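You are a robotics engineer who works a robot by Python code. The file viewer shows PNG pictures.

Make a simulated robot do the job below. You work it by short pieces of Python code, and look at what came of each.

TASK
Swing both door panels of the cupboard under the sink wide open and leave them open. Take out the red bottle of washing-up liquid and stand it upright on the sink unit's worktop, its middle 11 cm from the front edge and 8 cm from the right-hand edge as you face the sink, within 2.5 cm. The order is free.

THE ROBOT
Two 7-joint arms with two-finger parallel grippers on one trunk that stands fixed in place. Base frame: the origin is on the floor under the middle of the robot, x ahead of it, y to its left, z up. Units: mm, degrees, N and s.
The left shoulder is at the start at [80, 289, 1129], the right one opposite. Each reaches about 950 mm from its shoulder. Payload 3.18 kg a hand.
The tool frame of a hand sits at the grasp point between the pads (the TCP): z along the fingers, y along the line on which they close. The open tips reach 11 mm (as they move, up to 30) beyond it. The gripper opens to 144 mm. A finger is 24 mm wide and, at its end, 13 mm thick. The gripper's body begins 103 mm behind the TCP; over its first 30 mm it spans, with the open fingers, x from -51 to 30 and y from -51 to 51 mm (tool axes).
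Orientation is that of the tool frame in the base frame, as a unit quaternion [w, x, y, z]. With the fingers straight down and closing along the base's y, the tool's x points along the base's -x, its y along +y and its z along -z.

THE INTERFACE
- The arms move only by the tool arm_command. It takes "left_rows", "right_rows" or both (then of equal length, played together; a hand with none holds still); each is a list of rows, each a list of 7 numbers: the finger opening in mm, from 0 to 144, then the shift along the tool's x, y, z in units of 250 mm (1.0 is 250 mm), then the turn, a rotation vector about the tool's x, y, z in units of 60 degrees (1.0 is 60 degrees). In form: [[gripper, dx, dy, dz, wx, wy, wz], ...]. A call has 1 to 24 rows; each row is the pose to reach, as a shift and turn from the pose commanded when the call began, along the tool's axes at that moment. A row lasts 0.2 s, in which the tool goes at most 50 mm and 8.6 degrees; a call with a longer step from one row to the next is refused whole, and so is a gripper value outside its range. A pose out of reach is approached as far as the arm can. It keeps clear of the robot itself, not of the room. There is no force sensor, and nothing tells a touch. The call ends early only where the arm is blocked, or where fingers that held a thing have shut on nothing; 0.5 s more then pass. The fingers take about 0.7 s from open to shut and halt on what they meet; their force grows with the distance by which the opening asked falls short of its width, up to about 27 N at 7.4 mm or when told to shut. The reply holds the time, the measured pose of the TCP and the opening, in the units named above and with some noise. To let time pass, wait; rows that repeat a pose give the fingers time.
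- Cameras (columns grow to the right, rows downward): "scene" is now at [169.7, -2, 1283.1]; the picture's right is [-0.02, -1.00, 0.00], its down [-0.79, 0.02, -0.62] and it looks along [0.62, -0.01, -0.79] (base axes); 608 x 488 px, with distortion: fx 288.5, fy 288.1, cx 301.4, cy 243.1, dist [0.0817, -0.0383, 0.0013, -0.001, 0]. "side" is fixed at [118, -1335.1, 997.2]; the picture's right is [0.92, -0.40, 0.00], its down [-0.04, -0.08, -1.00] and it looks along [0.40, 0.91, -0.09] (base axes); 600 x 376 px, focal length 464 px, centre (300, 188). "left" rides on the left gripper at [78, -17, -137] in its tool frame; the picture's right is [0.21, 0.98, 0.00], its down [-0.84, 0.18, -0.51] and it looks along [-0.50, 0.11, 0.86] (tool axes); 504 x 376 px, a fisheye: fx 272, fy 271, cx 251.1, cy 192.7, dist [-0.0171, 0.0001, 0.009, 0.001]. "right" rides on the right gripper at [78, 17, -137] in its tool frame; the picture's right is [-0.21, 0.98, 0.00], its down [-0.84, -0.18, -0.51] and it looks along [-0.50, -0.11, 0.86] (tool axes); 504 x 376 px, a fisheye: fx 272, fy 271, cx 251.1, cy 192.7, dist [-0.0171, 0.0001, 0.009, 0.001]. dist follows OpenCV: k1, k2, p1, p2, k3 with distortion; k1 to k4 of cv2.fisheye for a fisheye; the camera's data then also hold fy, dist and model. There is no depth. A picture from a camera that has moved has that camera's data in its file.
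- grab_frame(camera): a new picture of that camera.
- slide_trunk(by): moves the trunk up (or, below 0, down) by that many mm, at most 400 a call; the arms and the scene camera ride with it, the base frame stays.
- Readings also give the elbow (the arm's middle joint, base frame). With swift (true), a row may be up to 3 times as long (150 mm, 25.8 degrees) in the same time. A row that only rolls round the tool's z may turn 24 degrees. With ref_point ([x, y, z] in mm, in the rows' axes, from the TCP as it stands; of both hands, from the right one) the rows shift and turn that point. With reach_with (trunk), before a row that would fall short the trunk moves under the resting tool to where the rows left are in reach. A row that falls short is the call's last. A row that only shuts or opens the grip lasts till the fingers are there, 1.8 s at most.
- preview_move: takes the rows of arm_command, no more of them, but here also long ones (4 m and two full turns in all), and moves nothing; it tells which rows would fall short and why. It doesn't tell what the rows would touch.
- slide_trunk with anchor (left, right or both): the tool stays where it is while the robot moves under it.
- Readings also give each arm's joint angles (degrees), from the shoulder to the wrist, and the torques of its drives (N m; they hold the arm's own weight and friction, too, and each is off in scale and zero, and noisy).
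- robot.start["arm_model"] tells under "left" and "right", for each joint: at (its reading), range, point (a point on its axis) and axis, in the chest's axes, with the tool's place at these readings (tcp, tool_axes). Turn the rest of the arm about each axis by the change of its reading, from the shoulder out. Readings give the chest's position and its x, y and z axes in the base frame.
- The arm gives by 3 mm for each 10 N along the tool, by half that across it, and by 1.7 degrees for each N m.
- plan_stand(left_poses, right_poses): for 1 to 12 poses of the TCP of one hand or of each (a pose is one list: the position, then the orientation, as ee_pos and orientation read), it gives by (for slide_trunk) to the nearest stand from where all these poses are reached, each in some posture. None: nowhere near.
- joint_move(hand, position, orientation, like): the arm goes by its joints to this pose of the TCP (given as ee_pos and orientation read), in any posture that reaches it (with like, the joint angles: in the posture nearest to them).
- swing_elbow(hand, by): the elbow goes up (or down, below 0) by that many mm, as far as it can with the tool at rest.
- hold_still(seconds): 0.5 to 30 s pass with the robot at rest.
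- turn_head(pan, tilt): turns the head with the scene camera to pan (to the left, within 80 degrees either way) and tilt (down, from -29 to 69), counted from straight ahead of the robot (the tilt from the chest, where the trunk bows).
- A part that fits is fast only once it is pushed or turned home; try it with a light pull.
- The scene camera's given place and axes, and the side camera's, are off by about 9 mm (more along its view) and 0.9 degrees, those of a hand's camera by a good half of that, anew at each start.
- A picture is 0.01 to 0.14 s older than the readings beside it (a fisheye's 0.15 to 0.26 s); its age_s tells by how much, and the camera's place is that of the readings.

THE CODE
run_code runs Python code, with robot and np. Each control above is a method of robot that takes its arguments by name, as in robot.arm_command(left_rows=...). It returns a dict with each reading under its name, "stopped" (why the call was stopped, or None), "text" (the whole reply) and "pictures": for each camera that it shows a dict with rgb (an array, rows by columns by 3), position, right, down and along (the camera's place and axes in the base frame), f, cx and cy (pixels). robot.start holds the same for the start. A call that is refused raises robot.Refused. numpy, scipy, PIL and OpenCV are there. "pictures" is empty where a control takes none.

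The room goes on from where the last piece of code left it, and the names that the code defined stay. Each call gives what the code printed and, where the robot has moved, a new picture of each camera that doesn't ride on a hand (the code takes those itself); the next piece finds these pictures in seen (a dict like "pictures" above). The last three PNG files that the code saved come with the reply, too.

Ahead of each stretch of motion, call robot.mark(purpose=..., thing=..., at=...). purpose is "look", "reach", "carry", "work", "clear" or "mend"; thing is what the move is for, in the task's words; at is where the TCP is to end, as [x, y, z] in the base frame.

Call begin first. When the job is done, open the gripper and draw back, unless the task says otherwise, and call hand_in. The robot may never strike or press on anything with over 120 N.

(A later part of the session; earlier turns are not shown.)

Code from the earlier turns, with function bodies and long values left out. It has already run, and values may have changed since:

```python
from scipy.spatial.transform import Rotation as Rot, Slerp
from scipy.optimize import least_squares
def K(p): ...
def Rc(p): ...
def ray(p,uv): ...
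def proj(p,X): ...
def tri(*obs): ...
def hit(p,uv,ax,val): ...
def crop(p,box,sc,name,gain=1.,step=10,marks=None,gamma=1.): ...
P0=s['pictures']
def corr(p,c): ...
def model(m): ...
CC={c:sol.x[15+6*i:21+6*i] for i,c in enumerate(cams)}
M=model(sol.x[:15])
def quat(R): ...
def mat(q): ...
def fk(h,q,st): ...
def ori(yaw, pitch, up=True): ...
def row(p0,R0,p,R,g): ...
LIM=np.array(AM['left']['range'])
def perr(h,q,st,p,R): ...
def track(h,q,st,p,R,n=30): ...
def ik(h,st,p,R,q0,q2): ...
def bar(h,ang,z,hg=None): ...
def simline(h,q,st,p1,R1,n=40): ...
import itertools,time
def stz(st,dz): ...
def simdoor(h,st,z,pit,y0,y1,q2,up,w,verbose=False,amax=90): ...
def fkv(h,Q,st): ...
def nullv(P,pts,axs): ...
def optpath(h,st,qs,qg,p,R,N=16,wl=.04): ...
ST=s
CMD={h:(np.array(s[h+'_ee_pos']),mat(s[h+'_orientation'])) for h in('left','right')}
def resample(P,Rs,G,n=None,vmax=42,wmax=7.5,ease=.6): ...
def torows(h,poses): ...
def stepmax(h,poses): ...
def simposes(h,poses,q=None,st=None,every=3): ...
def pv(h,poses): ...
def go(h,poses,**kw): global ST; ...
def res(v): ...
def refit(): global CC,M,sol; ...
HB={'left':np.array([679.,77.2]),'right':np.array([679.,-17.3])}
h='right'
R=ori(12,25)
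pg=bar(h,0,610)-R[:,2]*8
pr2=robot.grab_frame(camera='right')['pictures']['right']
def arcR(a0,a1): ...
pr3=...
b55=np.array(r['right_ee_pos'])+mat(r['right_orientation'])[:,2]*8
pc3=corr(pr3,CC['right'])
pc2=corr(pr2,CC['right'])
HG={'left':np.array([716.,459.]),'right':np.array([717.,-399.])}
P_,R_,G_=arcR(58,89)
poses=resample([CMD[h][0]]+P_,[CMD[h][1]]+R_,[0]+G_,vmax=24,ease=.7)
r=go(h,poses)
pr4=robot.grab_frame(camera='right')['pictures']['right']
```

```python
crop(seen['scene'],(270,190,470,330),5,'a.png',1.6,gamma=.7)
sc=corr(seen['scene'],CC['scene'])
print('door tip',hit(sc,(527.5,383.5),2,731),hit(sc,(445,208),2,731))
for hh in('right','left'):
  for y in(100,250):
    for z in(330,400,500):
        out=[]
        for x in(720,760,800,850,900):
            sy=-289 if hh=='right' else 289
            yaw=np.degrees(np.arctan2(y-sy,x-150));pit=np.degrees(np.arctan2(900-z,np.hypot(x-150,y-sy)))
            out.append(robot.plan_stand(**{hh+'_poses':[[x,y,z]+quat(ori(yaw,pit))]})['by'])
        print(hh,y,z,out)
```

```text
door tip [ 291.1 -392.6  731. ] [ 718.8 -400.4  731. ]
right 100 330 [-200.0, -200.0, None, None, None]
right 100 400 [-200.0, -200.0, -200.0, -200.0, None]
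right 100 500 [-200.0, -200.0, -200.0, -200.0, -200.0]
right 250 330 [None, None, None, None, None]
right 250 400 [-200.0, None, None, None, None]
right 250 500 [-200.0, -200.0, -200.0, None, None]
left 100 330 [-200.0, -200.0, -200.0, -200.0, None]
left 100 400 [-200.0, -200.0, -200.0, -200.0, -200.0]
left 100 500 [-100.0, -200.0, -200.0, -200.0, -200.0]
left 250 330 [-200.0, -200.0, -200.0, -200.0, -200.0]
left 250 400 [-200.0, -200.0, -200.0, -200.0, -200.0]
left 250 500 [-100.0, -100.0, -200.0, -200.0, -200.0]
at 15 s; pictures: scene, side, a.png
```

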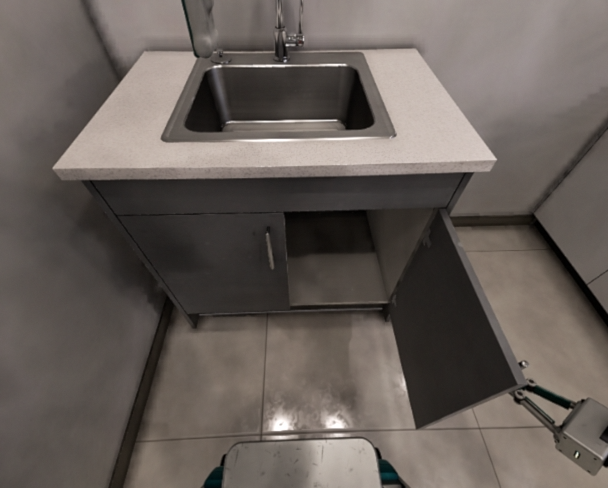

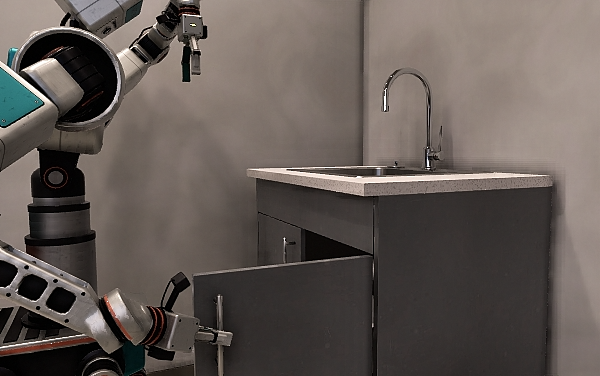

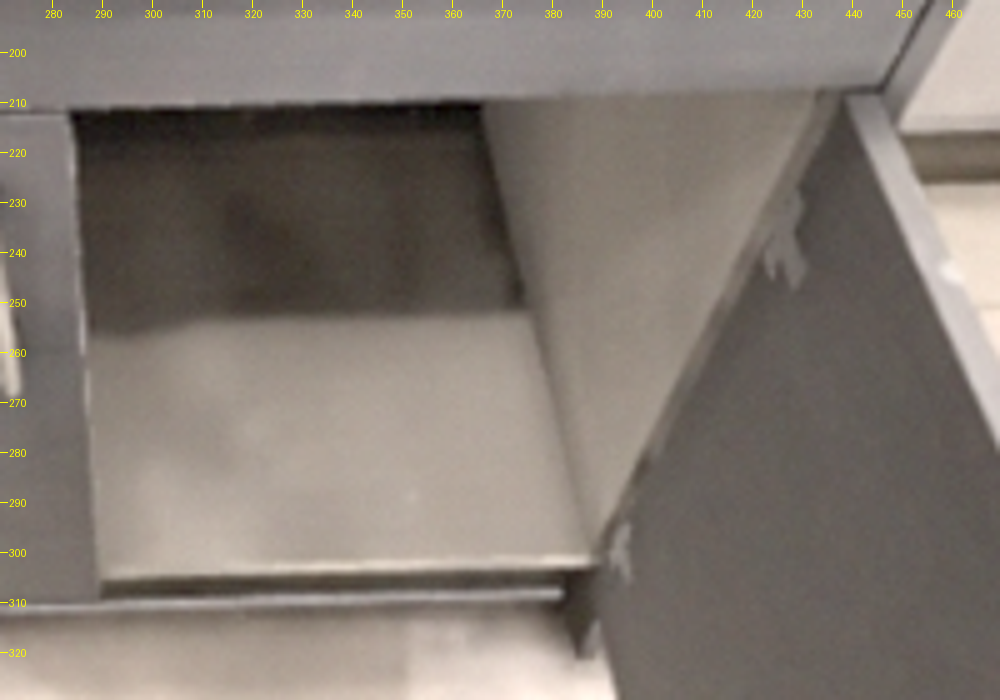

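```python
h='right';p,R=CMD[h]
pe=p-R[:,2]*105+[0,-25,0]
poses=[(p,R,36)]+resample([p,p-R[:,2]*45,pe],[R,R,R],[36,36,50],vmax=30)
print(stepmax(h,poses),pv(h,poses));simposes(h,poses)
robot.mark(purpose='clear',thing='right door panel',at=pe.tolist())
r=go(h,poses)
```

```text
(7, np.float64(27.1), np.float64(0.0)) every row is in reach
   3 [ -47.8   33.7   19.9  102.8  -56.1   43.8 -124.6] 0.0 tcp [ 302.7 -449.2  627.6] wr [ 109.3 -569.   733.6] el [-149.5 -498.3  938.3]
   6 [ -55.4   33.3   29.1  100.3  -53.4   54.7 -131.3] 0.0 tcp [ 253.7 -500.9  654.4] wr [  60.3 -620.7  760.5] el [-172.7 -500.1  972.7]
   7 [ -56.2   33.4   30.2   99.4  -53.1   56.4 -132.2] 0.0 tcp [ 247.6 -509.3  657.8] wr [  54.3 -629.1  763.8] el [-174.3 -501.2  976.7]
stopped None
clock: 17.4
left_ee_pos: [397.6, 133.0, 1218.7]
left_orientation: [0.0, -0.001, 1.0, -0.001]
left_gripper_width: 143.9
left_joint angles: [140.5, 29.7, -84.2, 101.8, -97.0, 134.7, -149.6]
left_joint torques: [15.18, -0.99, 9.01, -6.12, 0.05, 0.13, -0.04]
left_elbow: [322.7, 442.1, 1354.6]
right_ee_pos: [250.5, -509.2, 657.1]
right_orientation: [-0.149, 0.811, 0.23, 0.517]
right_gripper_width: 48.3
right_joint angles: [-55.7, 33.5, 30.1, 99.5, -53.5, 56.4, -131.5]
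right_joint torques: [-9.0, 8.8, 8.93, 6.02, 0.97, 1.03, 0.3]
right_elbow: [-171.8, -503.7, 973.5]
right joints allow a turn about the tool's z of: [330.0, -50.0]
trunk travel left (down, up): [-211.0, 158.0]
chest position: [60.3, 0.9, 1132.0]
chest axes: [[0.99, 0.0, -0.1414], [0.0, 1.0, 0.0], [0.1414, 0.0, 0.99]]
head pan, tilt: [-1.3, 51.9]
err [ 2.9  0.1 -0.7] [0.2 0.  0. ]
at 17 s; pictures: scene, side
```

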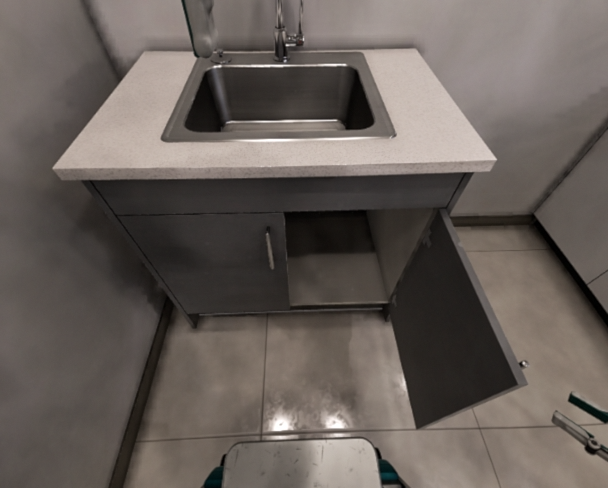

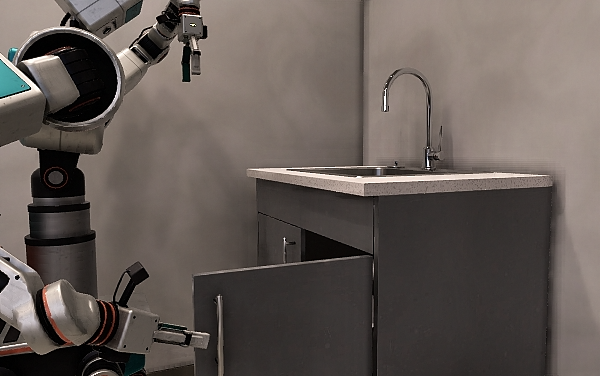

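```python
print('corner',hit(corr(P0['side'],CC['side']),(362.8,100),0,1301))
sc=corr(seen['scene'],CC['scene'])
crop(seen['scene'],(90,280,220,488),5,'a.png',1.8)
def simdoor(h,st,z,pit,y0,y1,q2,up,w,verbose=False,amax=88,ym=0):
    R=ori(y0,pit,up);q,e=ik(h,st,bar(h,0,z)-R[:,2]*110,R,[5,10,-35,100]+w,q2)
    if e>1:return None
    Q=[q];E=[0]
    for d in np.linspace(110,8,6)[1:]: q,e=track(h,q,st,bar(h,0,z)-R[:,2]*d,R);Q.append(q);E.append(e)
    for a in np.linspace(0,amax,41)[1:]:
        R=ori(y0+(y1-y0)*a/amax+ym*np.sin(np.pi*a/amax),pit,up);q,e=track(h,q,st,bar(h,a,z)-R[:,2]*8,R);Q.append(q);E.append(e)
    Q=np.array(Q);F=[fk(h,q,st)[2] for q in Q]
    if verbose:
        for q,f in list(zip(Q,F))[::5]:print('    ',q,f[3],f[5])
    return max(abs(f[3][1]) for f in F),min(abs(f[3][1]) for f in F),max(E),np.abs(np.diff(Q[5:],axis=0)).max(),Q[0],Q[-1]
for z,pit,y0,q2 in itertools.product([600],[18,22,25],[-10,-20],[6,15]):
    r_=simdoor('left',ST,z,pit,y0,-4,q2,True,[-25,-45,-125]);print(z,pit,y0,q2,np.array(r_[:4]),r_[4],r_[5])
```

```text
corner [1301.   597.9 1219.3]
600 18 -10 6 [564.7 267.2   0.    4.4] [   0.3    6.   -31.2   96.   -46.1  -29.5 -113.7] [ -44.3   50.1  -11.1  100.6 -105.4  -43.3  -10.3]
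600 18 -10 15 [596.  315.6   0.    3. ] [  7.3  15.  -43.6  96.  -44.8 -41.2 -96.6] [-39.3  59.3 -24.  100.6 -90.1 -54.8 -12.4]
600 18 -20 6 [454.1 274.1   0.    2.8] [  -1.8    6.   -21.    97.4   -0.3  -16.2 -169.3] [ -44.3   25.9   11.3  100.5   -3.1   25.3 -163.1]
600 18 -20 15 [393.1 307.5   0.    2.8] [   2.7   15.   -31.5   97.4  -27.2  -20.4 -130.1] [ -40.9   14.8   20.7  100.5  -41.5   29.3 -133.8]
600 22 -10 6 [375.8 271.9   0.    3.5] [   1.2    6.   -31.2   99.3  -31.5  -35.6 -124.5] [ -40.4   11.7   24.2  104.   -62.7   28.4 -114.1]
600 22 -10 15 [593.  317.5   0.    3.5] [   8.1   15.   -43.    99.3  -32.3  -45.3 -106.1] [-44.1  57.9 -16.5 104.1 -90.6 -45.8 -18.1]
600 22 -20 6 [467.2 275.9   0.    2.8] [  -0.9    6.   -21.3  100.6    4.   -25.7 -168.3] [ -46.    28.3   11.1  104.     1.3   18.4 -162. ]
600 22 -20 15 [432.  314.4   0.    2.8] [   3.7   15.   -31.2  100.6  -12.1  -28.1 -140.7] [ -44.2   21.7   16.2  104.   -28.9   19.7 -136.7]
600 25 -10 6 [419.2 276.    0.    2.7] [   2.3    6.   -31.3  101.4  -23.   -41.1 -129.4] [ -44.    19.3   19.   106.5  -52.6   18.4 -113.7]
600 25 -10 15 [588.1 319.8   0.    4. ] [   9.2   15.   -42.7  101.4  -23.9  -49.4 -111.2] [-47.2  56.1 -10.8 106.5 -90.6 -38.4 -23.2]
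600 25 -20 6 [474.9 277.9   0.    2.8] [   0.2    6.   -21.6  102.7    6.5  -32.7 -166.7] [ -47.1   29.7   11.3  106.5    2.4   13.1 -159.3]
600 25 -20 15 [452.7 317.6   0.    2.8] [   4.8   15.   -31.2  102.7   -4.7  -34.4 -144. ] [ -46.    25.4   14.4  106.5  -23.5   13.8 -136.4]
at 17 s; pictures: a.png
```

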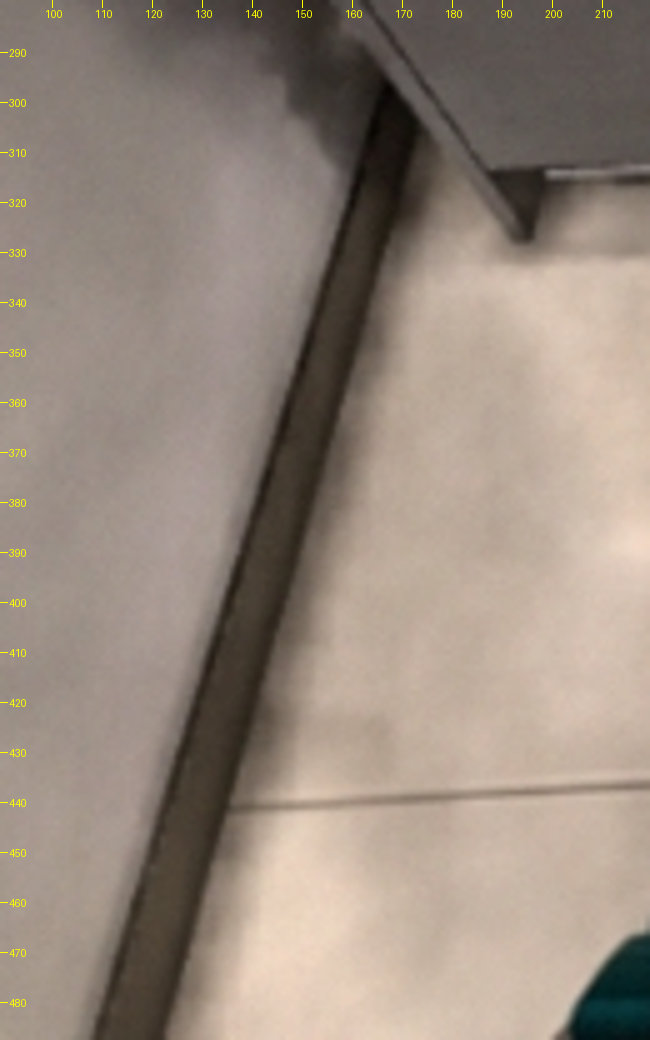

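```python
relu=lambda x:np.maximum(x,0)
def optpath2(h,st,qs,qg,p,R,cons,N=16,wl=.02,wq=(0,1,0,0,.3,.3,0),Q0=None,wp=.05):
    ps=fk(h,qs,st)[0];T=np.linspace(0,1,N+1)
    def f(v):
        Q=np.vstack([qs,v.reshape(N,7)]);P,Rs,pts,axs=fkv(h,Q,st);d=np.diff(Q,axis=0)
        Pm,_,pm,am=fkv(h,(Q[1:]+Q[:-1])/2,st);nv,mn=nullv(Pm,pm,am)
        w=np.degrees(Rot.from_matrix(Rs[1:]@Rs[:-1].transpose(0,2,1)).as_rotvec())
        return np.r_[.3*d.ravel(),1.*np.diff(d,axis=0).ravel(),20*(d*nv).sum(1),wl*(P-(ps+T[:,None]*(p-ps))).ravel(),wp*np.diff(P,axis=0).ravel(),.5*w.ravel(),
            3*(P[-1]-p),10*np.degrees(Rot.from_matrix(Rs[-1]@R.T).as_rotvec()),(Q[-1]-qg)*wq,
            3*relu(Q[1:]-LIM[:,1]+8).ravel(),3*relu(LIM[:,0]+8-Q[1:]).ravel(),cons(Q[1:],P[1:],Rs[1:],pts[1:])]
    r=least_squares(f,(qs+T[1:,None]*(qg-qs) if Q0 is None else Q0[1:]).ravel(),max_nfev=100)
    return np.vstack([qs,r.x.reshape(N,7)]),r.cost
def show(h,Q,st,ev=2):
    P,Rs,pts,_=fkv(h,Q,st);print('rot',np.degrees(Rot.from_matrix(Rs[1:]@Rs[:-1].transpose(0,2,1)).magnitude()).sum(),'len',np.linalg.norm(np.diff(P,axis=0),axis=1).sum())
    for i in range(0,len(Q),ev):print('   ',Q[i],P[i],'wr',pts[i,5],'el',pts[i,3])
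h='left';R=ori(-20,22);p=bar(h,0,605)-R[:,2]*110
qg,e=ik(h,ST,p,R,[4,13,-29,100,-10,-27,-145],14);print(qg,p)
cons=lambda Q,P,Rs,pts:np.r_[relu(pts[:,3,1]-480),relu(P[:,0]-600)]
Q,c=optpath2(h,ST,np.array(ST[h+'_joint angles']),qg,p,R,cons);print(c);show(h,Q,ST)
qs=np.array(ST[h+'_joint angles']);show(h,qs+np.linspace(0,1,17)[:,None]*(qg-qs),ST)
```

```text
[   3.    14.   -29.8  101.6   -9.4  -28.5 -144.5] [583.2 112.1 646.2]
559.8370679870454
rot 196.52535649433526 len 645.8920903792347
    [ 140.5   29.7  -84.2  101.8  -97.   134.7 -149.6] [ 397.6  133.7 1218. ] wr [ 397.8  134.1 1469.1] el [ 322.9  442.7 1355. ]
    [ 120.1   34.4  -80.1   94.2  -87.8  122.7 -149.2] [ 457.1  119.4 1152.6] wr [ 530.2  198.9 1379.2] el [ 372.7  469.6 1253.3]
    [  99.9   36.2  -75.7   87.3  -77.3  108.5 -149.4] [ 505.1   94.4 1071.1] wr [ 617.9  246.5 1235.9] el [ 391.3  480.  1146.4]
    [  79.4   36.1  -70.1   82.4  -65.6   92.1 -150.1] [538.4  63.6 982. ] wr [ 644.6  274.5 1067.2] el [ 378.5  480.2 1039.3]
    [  59.1   35.9  -62.9   81.1  -53.4   73.5 -150.8] [560.9  46.8 894.7] wr [609.2 292.7 909.9] el [330.8 480.2 944.1]
    [  39.9   35.4  -54.2   83.8  -41.9   52.5 -149.9] [577.8  53.  814.9] wr [535.1 299.8 797.3] el [259.8 479.3 874. ]
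    [  23.8   31.9  -45.4   89.   -32.7   28.1 -146. ] [590.4  67.3 746.3] wr [457.5 280.1 738. ] el [188.1 463.1 826.4]
    [  12.6   25.5  -39.    95.1  -25.3   -0.  -138.8] [596.4  85.6 690.4] wr [399.  237.1 723. ] el [130.4 428.3 795. ]
    [   5.7   18.1  -34.9  101.5  -15.6  -30.5 -132.2] [583.2 112.  646.1] wr [364.2 191.6 739.8] el [ 90.6 385.5 776.8]
rot 232.10711750895098 len 953.810052477804
    [ 140.5   29.7  -84.2  101.8  -97.   134.7 -149.6] [ 397.6  133.7 1218. ] wr [ 397.8  134.1 1469.1] el [ 322.9  442.7 1355. ]
    [ 123.3   27.7  -77.4  101.8  -86.   114.3 -149. ] [ 409.    55.6 1158.7] wr [ 458.   124.5 1395.1] el [ 381.6  431.8 1278.5]
    [ 106.1   25.8  -70.6  101.7  -75.1   93.9 -148.3] [ 401.8  -22.4 1131. ] wr [ 503.   119.8 1311.4] el [ 416.   421.1 1186.8]
    [  88.9   23.8  -63.8  101.7  -64.1   73.5 -147.7] [ 408.   -81.6 1136.6] wr [ 531.9  120.2 1219.9] el [ 422.2  410.7 1087.7]
    [  71.7   21.9  -57.   101.7  -53.2   53.1 -147. ] [ 453.7 -107.7 1148.3] wr [ 542.9  125.5 1122.3] el [399.1 400.5 989.9]
    [  54.5   19.9  -50.2  101.6  -42.2   32.7 -146.4] [ 537.2  -94.4 1121.7] wr [ 533.9  135.6 1021.2] el [347.8 390.6 902. ]
    [  37.3   17.9  -43.4  101.6  -31.3   12.3 -145.7] [ 622.   -45.1 1022.6] wr [502.3 150.3 920. ] el [272.2 381.  832.2]
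    [  20.1   16.   -36.6  101.6  -20.3   -8.1 -145.1] [652.5  28.8 850.6] wr [446.1 169.1 824. ] el [178.6 371.6 787.1]
    [   3.    14.   -29.8  101.6   -9.4  -28.5 -144.5] [583.2 112.1 646.2] wr [364.4 191.7 740.2] el [ 75.  362.4 771.2]
at 17 s; pictures: none, as the robot has not moved
```

```python
def boxd(X,lo,hi):
    lo=np.array(lo,float);hi=np.array(hi,float);d=np.maximum(lo-X,X-hi)
    return np.linalg.norm(relu(d),axis=-1)+np.minimum(d.max(-1),0)
TOP=([678,-423,879],[1300,485,910]);CAB=([719,-420,0],[1300,480,880])
def cons(Q,P,Rs,pts):
    body=P-Rs[:,:,2]*135;cam=P+Rs@np.array([88,-17,-145]);tip=P+Rs[:,:,2]*25
    return np.r_[relu(pts[:,3,1]-485),relu(150-boxd(pts[:,5],*TOP)),relu(130-boxd(body,*TOP)),relu(85-boxd(cam,*TOP)),relu(100-boxd(tip,*TOP)),relu(P[:,0]-600)]
Q,c=optpath2(h,ST,qs,qg,p,R,cons,wq=(0,2,0,0,.3,.3,0));print(c);show(h,Q,ST)
CMD['left']=(np.array(ST['left_ee_pos']),mat(ST['left_orientation']))
P,Rs,_,_=fkv(h,Q,ST);P[0],Rs[0]=CMD[h];Rs[-1]=R;P[-1]=p
poses=resample(P,Rs,np.interp(np.arange(17),[0,8,16],[144,60,60]),n=24,vmax=48,wmax=8.3,ease=.2)
print(stepmax(h,poses),pv(h,poses));q=simposes(h,poses)
def arcL(a0,a1,n=15):
    A=np.linspace(a0,a1,n);Rs=[ori(-20+17*a/88,22) for a in A]
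    return [bar('left',a,605)-R[:,2]*8 for a,R in zip(A,Rs)],Rs,[0]*n
q=simposes(h,list(zip(*arcL(0,88,24))),q)
```

```text
605.3863831978671
rot 209.44523237017899 len 668.7881310760565
    [ 140.5   29.7  -84.2  101.8  -97.   134.7 -149.6] [ 397.6  133.7 1218. ] wr [ 397.8  134.1 1469.1] el [ 322.9  442.7 1355. ]
    [ 118.2   35.2  -77.2   99.1  -86.   119.1 -148.6] [ 435.8  108.8 1147.7] wr [ 508.5  193.2 1372.6] el [ 373.6  474.4 1243.8]
    [  96.1   37.1  -71.1   98.   -74.   101.1 -148.6] [ 452.3   65.  1075.2] wr [ 572.2  221.2 1230.9] el [ 388.6  485.1 1128.2]
    [  73.5   36.9  -65.1   99.1  -61.7   81.6 -150.4] [ 451.8   17.7 1012.2] wr [ 575.3  227.6 1072.8] el [ 365.8  485.3 1012.9]
    [  50.3   36.7  -58.4  100.3  -49.6   62.5 -153.6] [464.3  -3.  945.9] wr [528.8 238.3 921.3] el [299.2 485.4 912.1]
    [  30.    35.7  -49.4   99.4  -38.6   43.9 -155.1] [508.7  18.8 863. ] wr [465.8 260.6 810.9] el [214.4 482.4 849.5]
    [  15.1   30.8  -40.7   99.5  -30.2   23.  -152.1] [548.4  51.4 781.9] wr [407.4 257.  752.1] el [143.1 458.3 811.4]
    [   7.    23.3  -35.1  100.4  -23.2   -1.8 -145.2] [576.6  82.9 709.2] wr [372.7 227.3 732.9] el [ 98.9 416.9 787.3]
    [   4.1   15.9  -32.2  101.5  -12.9  -29.3 -138.3] [583.1 112.  646.1] wr [364.1 191.3 739.6] el [ 81.9 373.1 773.5]
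(24, np.float64(32.8), np.float64(8.93)) every row is in reach
   3 [ 119.9   34.9  -77.6   99.3  -87.1  120.5 -148.6] 0.0 tcp [ 433.4  111.4 1153.5] wr [ 501.1  189.3 1382.3] el [ 371.2  472.5 1252.6]
   6 [  96.5   37.   -71.    98.   -74.6  101.7 -148.5] 0.0 tcp [ 452.2   66.4 1077.2] wr [ 571.2  220.9 1235.3] el [ 388.8  484.9 1130.8]
   9 [  72.7   36.8  -64.7   99.2  -61.6   81.2 -150.4] 0.0 tcp [ 451.8   16.7 1010.7] wr [ 574.6  227.7 1068.8] el [ 364.4  484.9 1009.1]
   12 [  49.5   36.6  -57.9  100.2  -49.6   62.1 -153.5] 0.0 tcp [465.3  -3.  943.7] wr [527.2 238.9 917.5] el [296.5 485.  909.1]
   15 [  30.1   35.6  -49.4   99.4  -39.    44.2 -154.9] 0.0 tcp [508.1  18.4 864.1] wr [466.6 260.4 811.9] el [215.1 482.2 849.7]
   18 [  15.2   30.9  -40.7   99.5  -30.5   23.3 -152. ] 0.0 tcp [547.9  51.  782.9] wr [408.  257.2 752.6] el [143.7 458.5 811.6]
   21 [   6.9   23.2  -35.1  100.4  -23.2   -2.3 -144.9] 0.0 tcp [577.   83.5 708. ] wr [372.3 226.7 732.8] el [ 98.4 416.1 787. ]
   24 [   4.4   16.3  -32.5  101.6  -12.7  -29.6 -137.8] 0.0 tcp [583.2 112.1 646.2] wr [364.4 191.7 740.2] el [ 83.2 375.1 774. ]
   3 [   8.9    7.9  -30.5   87.5  -20.2  -22.7 -138.4] 0.0 tcp [621.5  87.9 608. ] wr [400.8 161.8 702. ] el [111.8 323.6 766.8]
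   6 [  -3.9    8.7  -26.7   98.4  -25.9  -22.3 -137.9] 0.0 tcp [548.8 112.5 608. ] wr [325.4 177.8 702. ] el [ 32.  330.4 769.3]
   9 [ -16.1    9.7  -21.7  106.5  -31.5  -18.  -137.4] 0.0 tcp [482.6 151.  608. ] wr [256.8 207.7 702. ] el [-41.7 339.4 788.4]
   12 [ -27.3   10.5  -14.7  111.8  -36.   -10.6 -137. ] 0.0 tcp [425.4 202.  608. ] wr [197.6 249.8 702. ] el [-103.5  347.8  818.8]
   15 [ -36.2   11.1   -6.   114.3  -38.    -1.6 -136.9] 0.0 tcp [379.5 263.3 608. ] wr [150.1 302.3 702. ] el [-147.7  356.2  851.4]
   18 [ -42.    12.6    2.9  113.9  -37.3    6.9 -136.6] 0.0 tcp [346.9 332.4 608. ] wr [116.1 362.5 702. ] el [-172.1  370.2  877.5]
   21 [ -44.6   15.6   10.9  110.9  -35.1   13.7 -135.3] 0.0 tcp [328.7 406.7 608. ] wr [ 96.9 427.8 702. ] el [-178.9  393.   893.3]
   24 [ -44.5   20.2   17.2  105.4  -32.6   18.7 -133. ] 0.0 tcp [325.7 483.  608. ] wr [ 93.3 495.2 702. ] el [-170.6  423.6  899.8]
at 17 s; pictures: scene, side
```

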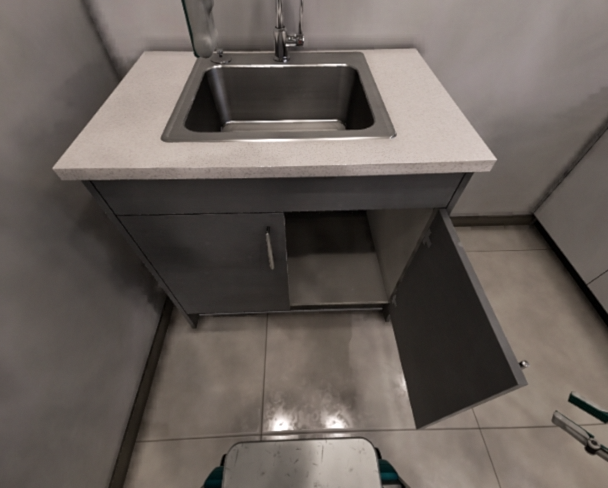

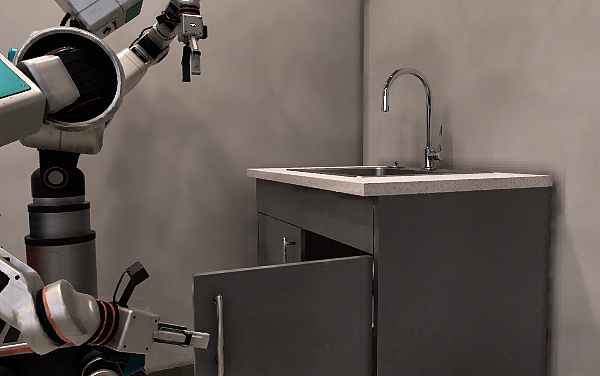

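```python
full=resample(P,Rs,np.interp(np.arange(17),[0,8,16],[144,60,60]),n=100,vmax=48,wmax=8.3,ease=0)
k=93
poses=resample([P[0]]+[f[0] for f in full[:k]],[Rs[0]]+[f[1] for f in full[:k]],[144]+[f[2] for f in full[:k]],n=24,vmax=48,wmax=8.3,ease=.3)
print(stepmax(h,poses))
robot.mark(purpose='reach',thing='handle of the left door panel',at=[672,80,608])
r=go(h,poses)
pl1=robot.grab_frame(camera='left')['pictures']['left']
pc=corr(pl1,CC['left'])
crop(pl1,(0,0,504,376),2,'a.png',1.5,step=20,marks=proj(pc,[M[k] for k in('HLt','HLb','DTm','DBm','DBl','Fl','Fr','DTl')]))
```

```text
(24, np.float64(30.9), np.float64(8.4))
stopped None
clock: 22.9
left_ee_pos: [583.8, 96.0, 681.8]
left_orientation: [0.136, 0.743, -0.218, 0.619]
left_gripper_width: 60.6
left_joint angles: [5.8, 20.8, -34.2, 100.7, -21.4, -12.4, -139.7]
left_joint torques: [7.53, 0.44, 4.28, 8.26, -0.04, 0.91, 0.02]
left_elbow: [90.5, 403.3, 782.1]
right_ee_pos: [250.5, -508.9, 657.1]
right_orientation: [-0.149, 0.811, 0.23, 0.516]
right_gripper_width: 48.3
right_joint angles: [-55.8, 33.5, 30.1, 99.7, -53.5, 56.3, -131.5]
right_joint torques: [-9.25, 7.81, 8.57, 6.02, 0.93, 0.91, 0.35]
right_elbow: [-171.8, -503.7, 973.5]
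left joints allow a turn about the tool's z of: [150.0, -220.0]
trunk travel left (down, up): [-211.0, 158.0]
chest position: [60.6, 1.0, 1131.5]
chest axes: [[0.9898, 0.0, -0.1427], [0.0, 1.0, -0.0001], [0.1427, 0.0001, 0.9898]]
head pan, tilt: [-1.3, 51.9]
err [ 0.7  0.6 -0.9] [-0.3 -0.1 -0.3]
at 23 s; pictures: scene, side, a.png
```

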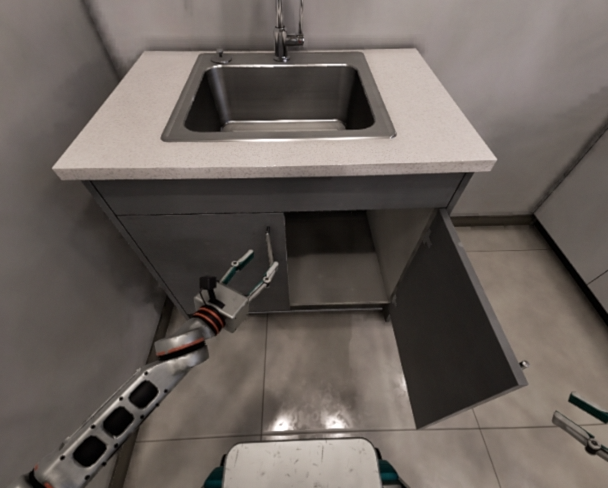

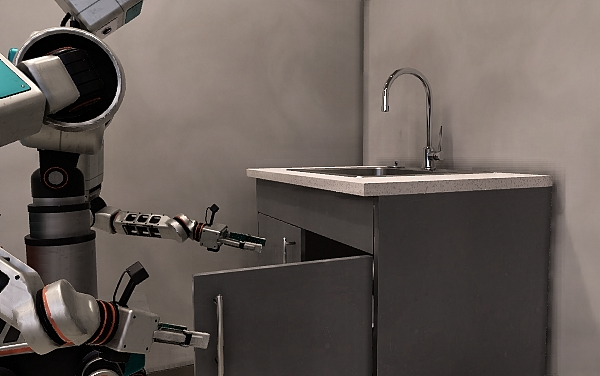

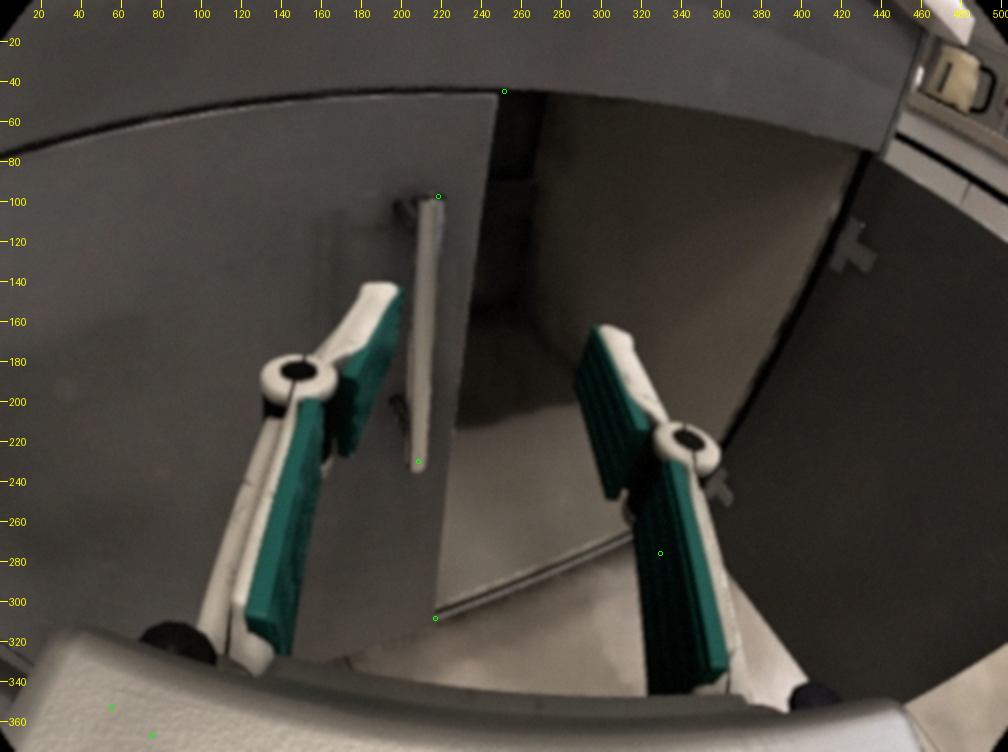

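```python
HG['left']=np.array([715.5,459.5]);HB['left']=np.array([678.5,78.])
R=ori(-20,22);b=bar(h,0,605);pg=b-R[:,2]*8
CMD[h]=(np.array(ST['left_ee_pos']),CMD[h][1])
Rm=Slerp([0,1],Rot.from_matrix([CMD[h][1],R]))(.8).as_matrix()
poses=resample([CMD[h][0],b-R[:,2]*60+[0,-2,4],pg],[CMD[h][1],Rm,R],[60,55,45],vmax=28,wmax=6)+[(pg,R,0)]
print(stepmax(h,poses));q=simposes(h,poses,every=2)
robot.mark(purpose='reach',thing='handle of the left door panel',at=pg.tolist())
r=go(h,poses)
pl2=robot.grab_frame(camera='left')['pictures']['left'];crop(pl2,(0,0,504,376),2,'a.png',1.5,step=20)
poses=resample(*arcL(0,88,24),n=24,vmax=26,ease=.7);print(stepmax(h,poses),pv(h,poses));q=simposes(h,poses)
```

```text
(7, np.float64(26.9), np.float64(4.67))
   2 [   8.1   17.5  -34.3   96.4  -18.9  -18.1 -138.2] 0.0 tcp [603.   97.3 655.2] wr [383.9 198.5 724.3] el [105.4 381.9 776. ]
   4 [  13.7   11.7  -34.1   86.5  -16.6  -22.4 -136.9] 0.0 tcp [643.   90.5 620.8] wr [423.9 173.6 710.8] el [140.6 346.2 772.8]
   6 [  17.9    8.3  -33.8   78.8  -17.4  -21.  -136.8] 0.0 tcp [671.5  80.5 608. ] wr [452.8 160.1 702.1] el [167.4 324.5 775.5]
   7 [  17.9    8.3  -33.8   78.8  -17.4  -21.  -136.8] 0.0 tcp [671.5  80.5 608. ] wr [452.8 160.1 702.1] el [167.4 324.5 775.5]
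stopped None
clock: 24.9
left_ee_pos: [670.4, 79.2, 607.3]
left_orientation: [0.095, 0.817, -0.142, 0.551]
left_gripper_width: 11.6
left_joint angles: [17.4, 7.6, -32.9, 78.7, -17.3, -20.8, -138.1]
left_joint torques: [12.26, -4.57, 2.07, 8.79, 0.03, 1.5, 0.04]
left_elbow: [162.5, 319.2, 777.4]
right_ee_pos: [250.6, -508.9, 657.1]
right_orientation: [-0.149, 0.811, 0.23, 0.516]
right_gripper_width: 48.3
right_joint angles: [-55.7, 33.5, 30.0, 99.6, -53.5, 56.3, -131.5]
right_joint torques: [-9.86, 7.9, 8.77, 6.43, 0.92, 0.86, 0.37]
right_elbow: [-171.8, -503.7, 973.5]
left joints allow a turn about the tool's z of: [160.0, -120.0]
trunk travel left (down, up): [-211.0, 158.0]
chest position: [60.4, 1.0, 1132.0]
chest axes: [[0.9899, 0.0, -0.1415], [0.0, 1.0, -0.0001], [0.1415, 0.0001, 0.9899]]
head pan, tilt: [-1.3, 51.9]
err [-1.1 -1.3 -0.7] [ 0.1 -0.   0.3]
(24, np.float64(26.5), np.float64(0.77)) every row is in reach
   3 [   8.2    8.2  -30.5   88.3  -20.7  -22.8 -137.8] 0.0 tcp [617.   89.6 608. ] wr [396.1 163.1 702. ] el [107.5 325.6 766.6]
   6 [  -5.     9.   -26.5   99.3  -26.7  -22.1 -137.3] 0.0 tcp [542.2 116.2 608. ] wr [318.6 180.7 702. ] el [ 25.3 332.8 770.6]
   9 [ -17.6   10.1  -21.   107.4  -32.5  -17.3 -136.6] 0.0 tcp [474.5 157.5 608. ] wr [248.5 213.1 702. ] el [-50.1 342.1 791.9]
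   12 [ -29.    10.7  -13.3  112.4  -37.1   -9.2 -136.3] 0.0 tcp [416.8 212.  608. ] wr [188.8 258.4 702. ] el [-112.   350.1  824.4]
   15 [ -37.7   11.3   -4.1  114.4  -38.7    0.3 -136.3] 0.0 tcp [371.7 277.2 608. ] wr [141.9 314.4 702. ] el [-154.2  358.7  857.6]
   18 [ -42.9   13.1    5.1  113.4  -37.5    8.8 -135.8] 0.0 tcp [341.  350.3 608. ] wr [109.9 378.3 702. ] el [-175.3  374.6  882.3]
   21 [ -44.8   16.6   13.   109.6  -35.1   15.4 -134.2] 0.0 tcp [326.1 428.2 608. ] wr [ 94.2 446.9 702. ] el [-178.1  400.2  895.8]
   24 [ -44.4   20.    17.4  105.4  -33.2   18.9 -132.5] 0.0 tcp [325.5 483.6 608. ] wr [ 93.1 495.7 702. ] el [-170.7  422.9  899.5]
at 25 s; pictures: scene, side, a.png
```

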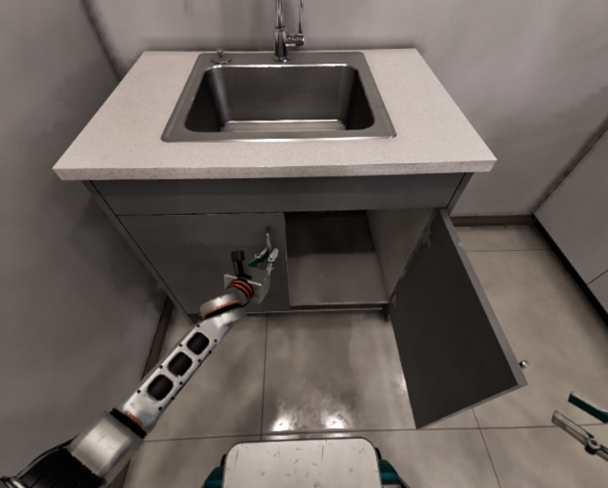

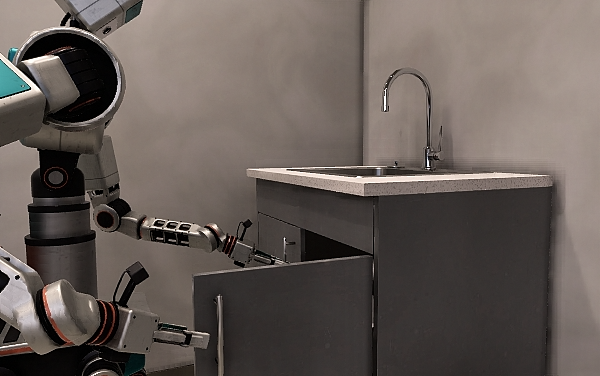

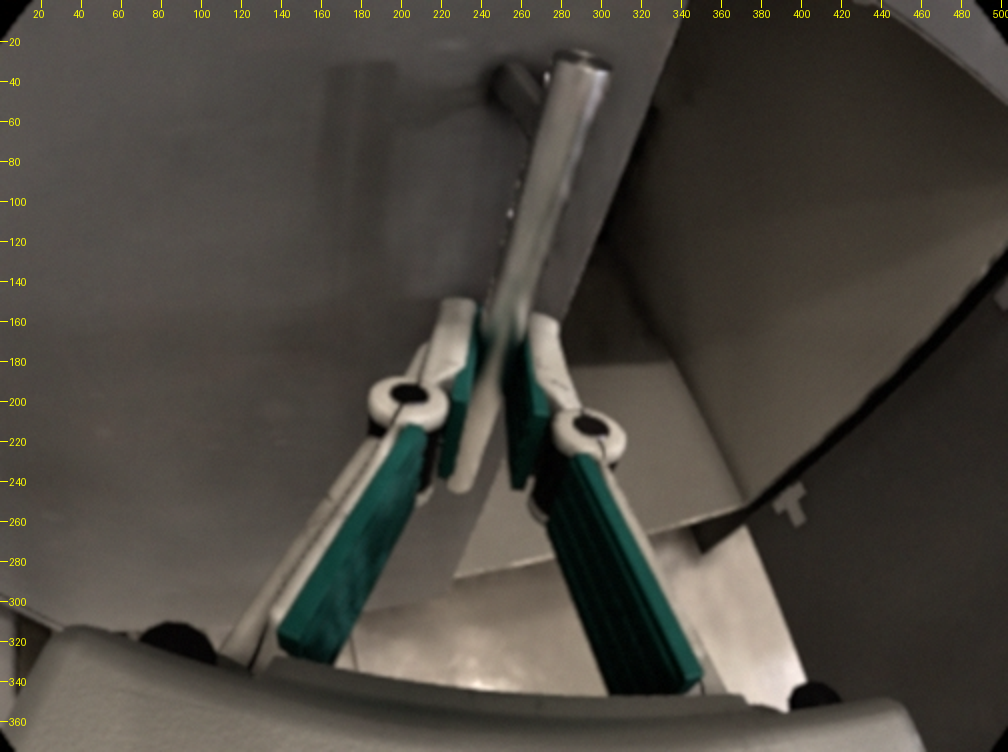

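```python
rng=np.random.default_rng(0);ys=[]
for _ in range(20):
    dR=Rot.from_rotvec(np.radians(rng.normal(0,.8,3))).as_matrix();dp=rng.normal(0,2,3)
    q=simposes(h,[(p+dp,dR@R,g) for p,R,g in poses],np.array(ST[h+'_joint angles'])+rng.normal(0,.8,7),every=0);ys.append(fk(h,q,ST)[2][3][1])
print(np.array(ys))
if max(ys)<480:
    robot.mark(purpose='work',thing='left door panel',at=poses[-1][0].tolist())
    r=go(h,poses)
    pl3=robot.grab_frame(camera='left')['pictures']['left'];crop(pl3,(0,0,504,376),2,'a.png',1.5,step=20)
```

```text
[419.5 421.6 421.  410.1 434.1 420.9 429.6 423.  415.1 422.  426.1 423.3 424.6 428.4 423.2 417.  431.8 422.2 426.  418.9]
stopped None
clock: 30.3
left_ee_pos: [324.9, 483.8, 608.6]
left_orientation: [0.018, 0.828, -0.024, 0.56]
left_gripper_width: 11.6
left_joint angles: [-44.5, 20.4, 17.5, 105.3, -33.7, 19.4, -131.9]
left_joint torques: [-7.86, 4.68, 6.34, 3.75, 0.29, 0.05, -0.01]
left_elbow: [-171.5, 423.8, 900.9]
right_ee_pos: [250.5, -509.0, 656.9]
right_orientation: [-0.149, 0.811, 0.23, 0.517]
right_gripper_width: 48.3
right_joint angles: [-55.7, 33.5, 30.0, 99.6, -53.5, 56.3, -131.5]
right_joint torques: [-10.18, 7.54, 8.84, 6.1, 0.93, 0.88, 0.35]
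right_elbow: [-171.8, -503.7, 973.5]
left joints allow a turn about the tool's z of: [60.0, -360.0]
trunk travel left (down, up): [-211.0, 158.0]
chest position: [60.3, 0.7, 1132.0]
chest axes: [[0.9899, 0.0, -0.1415], [0.0, 1.0, 0.0002], [0.1415, -0.0002, 0.9899]]
head pan, tilt: [-1.3, 51.9]
err [-0.6  0.2  0.6] [-0.2 -0.1 -0.4]
at 30 s; pictures: scene, side, a.png
```

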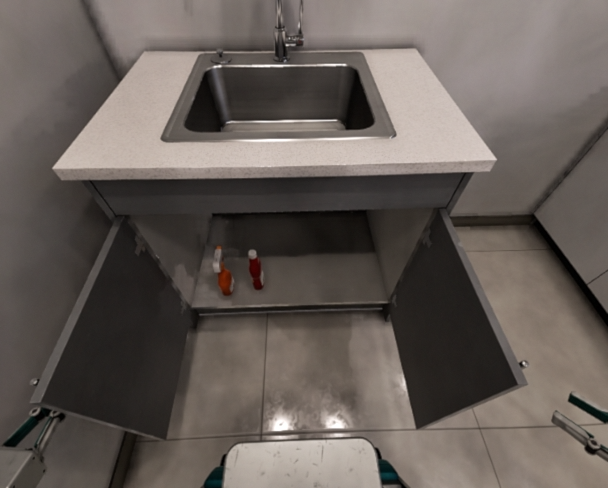

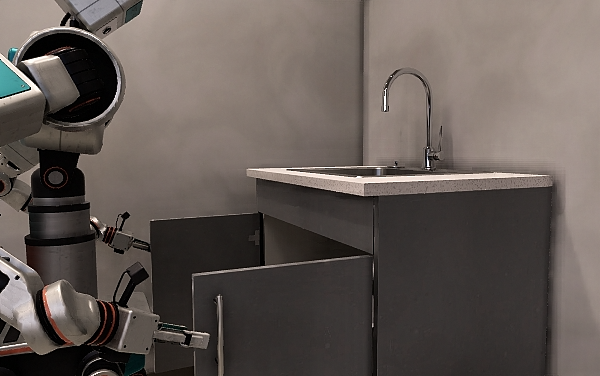

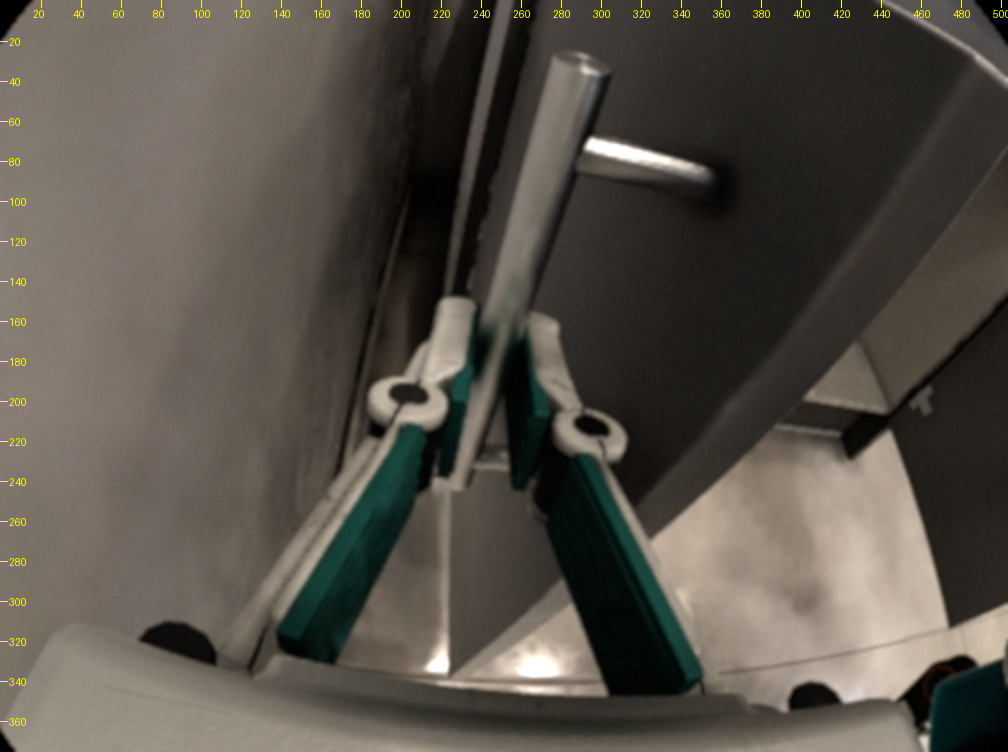

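```python
S88=dict(seen)
def avg(cam,n=6):
    fs=[robot.grab_frame(camera=cam)['pictures'][cam] for _ in range(n)];p=dict(fs[-1]);p['rgb']=np.mean([f['rgb'].astype(float) for f in fs],0);return p
sa=avg('scene');sc=corr(sa,CC['scene'])
crop(sa,(195,235,285,320),12,'a.png',1.5,gamma=.8,step=5)
print('left door tip',hit(sc,(30,402),2,731))
for z in(148,165,175): print(z,'floor edge',hit(sc,(290,305.5),2,z),'red',hit(sc,(258,286),2,z),'spray',hit(sc,(227,291),2,z))
```

```text
left door tip [289.9 442.6 731. ]
148 floor edge [736.4  31.2 148. ] red [836.5 174.2 148. ] spray [816.3 308.7 148. ]
165 floor edge [727.9  30.7 165. ] red [826.5 171.5 165. ] spray [806.6 304.  165. ]
175 floor edge [722.9  30.4 175. ] red [820.6 170.  175. ] spray [800.9 301.3 175. ]
at 30 s; pictures: a.png
```

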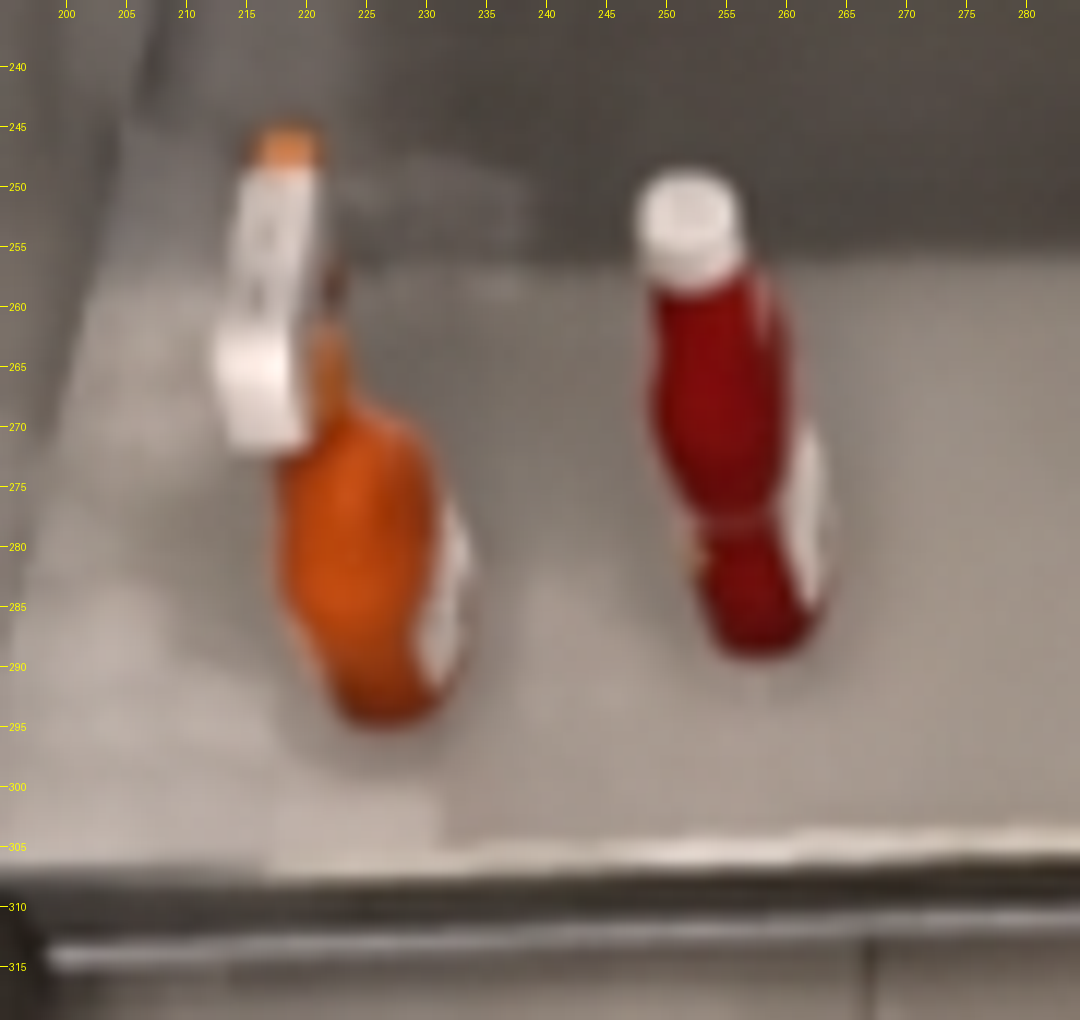

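```python
for x in(830,845,860):print(hit(sc,(251.8,252.3),0,x))
ps=lambda p,R,hh='left':robot.plan_stand(**{hh+'_poses':[list(map(float,p))+quat(R)]})['by']
for zz in(270,300,330):
    print('pick',zz,[(pit,ps([838,173,zz],ori(-5,pit))) for pit in(10,15,20,25,30,35,40,45,50)])
    print('place',[(pit,ps([785,-338,zz+750],ori(-45,pit))) for pit in(0,10,15,20,25,30,35,40,45,50)])
# where does the shoulder stand with the trunk down? fit a sphere to the reach
pts=[]
for yaw,pit in[(0,20),(0,35),(0,50),(-25,30),(25,30),(0,65),(-40,15)]:
    R=ori(yaw,pit);lo,hi=800,1150
    for _ in range(7):
        m=(lo+hi)/2
        if ps(np.array([200,289,930])+R[:,2]*m,R) is None: hi=m
        else: lo=m
    pts.append(np.array([200,289,930])+R[:,2]*lo);print(yaw,pit,lo,pts[-1],ps(pts[-1],R))
f=least_squares(lambda v:np.linalg.norm(np.array(pts)-[v[0],289,v[1]],axis=1)-v[2],[200,930,950]);print(f.x,f.fun)
```

```text
[830.  166.5 408.7]
[845.  170.3 388.8]
[860.  174.1 368.9]
pick 270 [(10, None), (15, None), (20, None), (25, None), (30, None), (35, None), (40, -200.0), (45, -200.0), (50, -200.0)]
place [(0, None), (10, None), (15, None), (20, None), (25, None), (30, None), (35, None), (40, None), (45, None), (50, None)]
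pick 300 [(10, None), (15, None), (20, None), (25, -200.0), (30, -200.0), (35, -200.0), (40, -200.0), (45, -200.0), (50, -200.0)]
place [(0, None), (10, None), (15, None), (20, None), (25, None), (30, None), (35, None), (40, None), (45, None), (50, None)]
pick 330 [(10, None), (15, -200.0), (20, -200.0), (25, -200.0), (30, -200.0), (35, -200.0), (40, -200.0), (45, -200.0), (50, -200.0)]
place [(0, None), (10, None), (15, None), (20, None), (25, None), (30, None), (35, None), (40, None), (45, None), (50, None)]
0 20 920.3125 [1064.8  289.   615.2] -200.0
0 35 925.78125 [958.4 289.  399. ] -200.0
0 50 928.515625 [796.8 289.  218.7] -200.0
-25 30 923.046875 [924.5 -48.8 468.5] -200.0
25 30 923.046875 [924.5 626.8 468.5] -200.0
0 65 928.515625 [592.4 289.   88.5] -200.0
-40 15 914.84375 [ 876.9 -279.   693.2] -200.0
[217.1 900.7 895. ] [-0.5  0.1  0.1  0.2  0.2 -0.2  0.1]
at 30 s; pictures: scene, side
```

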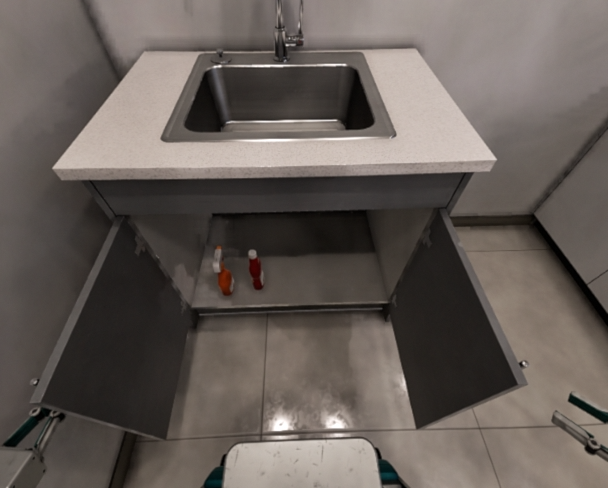

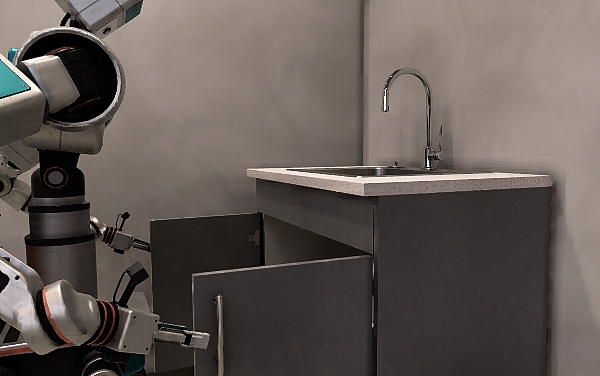

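```python
CMD['right']=(np.array(ST['right_ee_pos']),mat(ST['right_orientation']))
shR=fk('right',ST['right_joint angles'],ST)[2][1];print(shR)
R=ori(30,35)
for d in(890,910,925,935,945,960,1000): print(d,pv('right',[(shR+R[:,2]*d,R,50)]))
for p in([833,163,385],[815,150,400],[790,135,420]):
    print(p,pv('right',[(np.array(p),ori(36,34),50)]),ps(p,ori(36,34),'right'))
pts2={}
for by in(0,-100,-200):
  pts=[]
  for yaw,pit in[(0,5),(0,30),(0,55),(0,80),(-60,20),(-85,45)]:
    R=ori(yaw,pit);lo,hi=600,1200;o=np.array([150,-289,1000])
    for _ in range(9):
        m=(lo+hi)/2;b_=ps(o+R[:,2]*m,R,'right')
        if b_ is None or b_<by-1: hi=m
        else: lo=m
    pts.append(o+R[:,2]*lo)
  f=least_squares(lambda v:np.linalg.norm(np.array(pts)-[v[0],-289,v[1]],axis=1)-v[2],[200,930,950]);print(by,f.x,f.fun)
```

```text
[  80.1 -287.9 1129.1]
890 every row is in reach
910 every row is in reach
925 every row is in reach
935 every row is in reach
945 every row is in reach
960 right hand would fall short: row 1 (row 1: the arm would meet the robot's body; short by 23.0 mm and 0.0 degrees; the last pose is in reach with the trunk moved by -100.0 mm; with reach_with the robot looks for a place from which the rows are in reach)
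1000 right hand would fall short: row 1 (row 1: the arm would meet the robot's body; short by 70.0 mm and 1.0 degrees; the last pose is in reach with the trunk moved by -100.0 mm; with reach_with the robot looks for a place from which the rows are in reach)
[833, 163, 385] right hand would fall short: row 1 (row 1: the arm is stretched; short by 241.0 mm and 2.0 degrees; the last pose is in reach with the trunk moved by -200.0 mm; with reach_with the robot looks for a place from which the rows are in reach) None
[815, 150, 400] right hand would fall short: row 1 (row 1: the arm is stretched; short by 210.0 mm and 2.0 degrees; the last pose is in reach with the trunk moved by -200.0 mm; with reach_with the robot looks for a place from which the rows are in reach) -200.0
[790, 135, 420] right hand would fall short: row 1 (row 1: the arm is stretched; short by 168.0 mm and 2.0 degrees; the last pose is in reach with the trunk moved by -200.0 mm; with reach_with the robot looks for a place from which the rows are in reach) -200.0
0 [  85.3 1190.8  841.4] [-15.3   8.4  26.5 -41.7   0.9  21.3]
-100 [ 152.2 1174.6  877.4] [ -38.6   20.3   64.5 -105.1    3.1   55.8]
-200 [ 272.9 1148.8  957.9] [ -82.5   29.4  124.5 -218.    19.   127.6]
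at 30 s; pictures: scene, side
```

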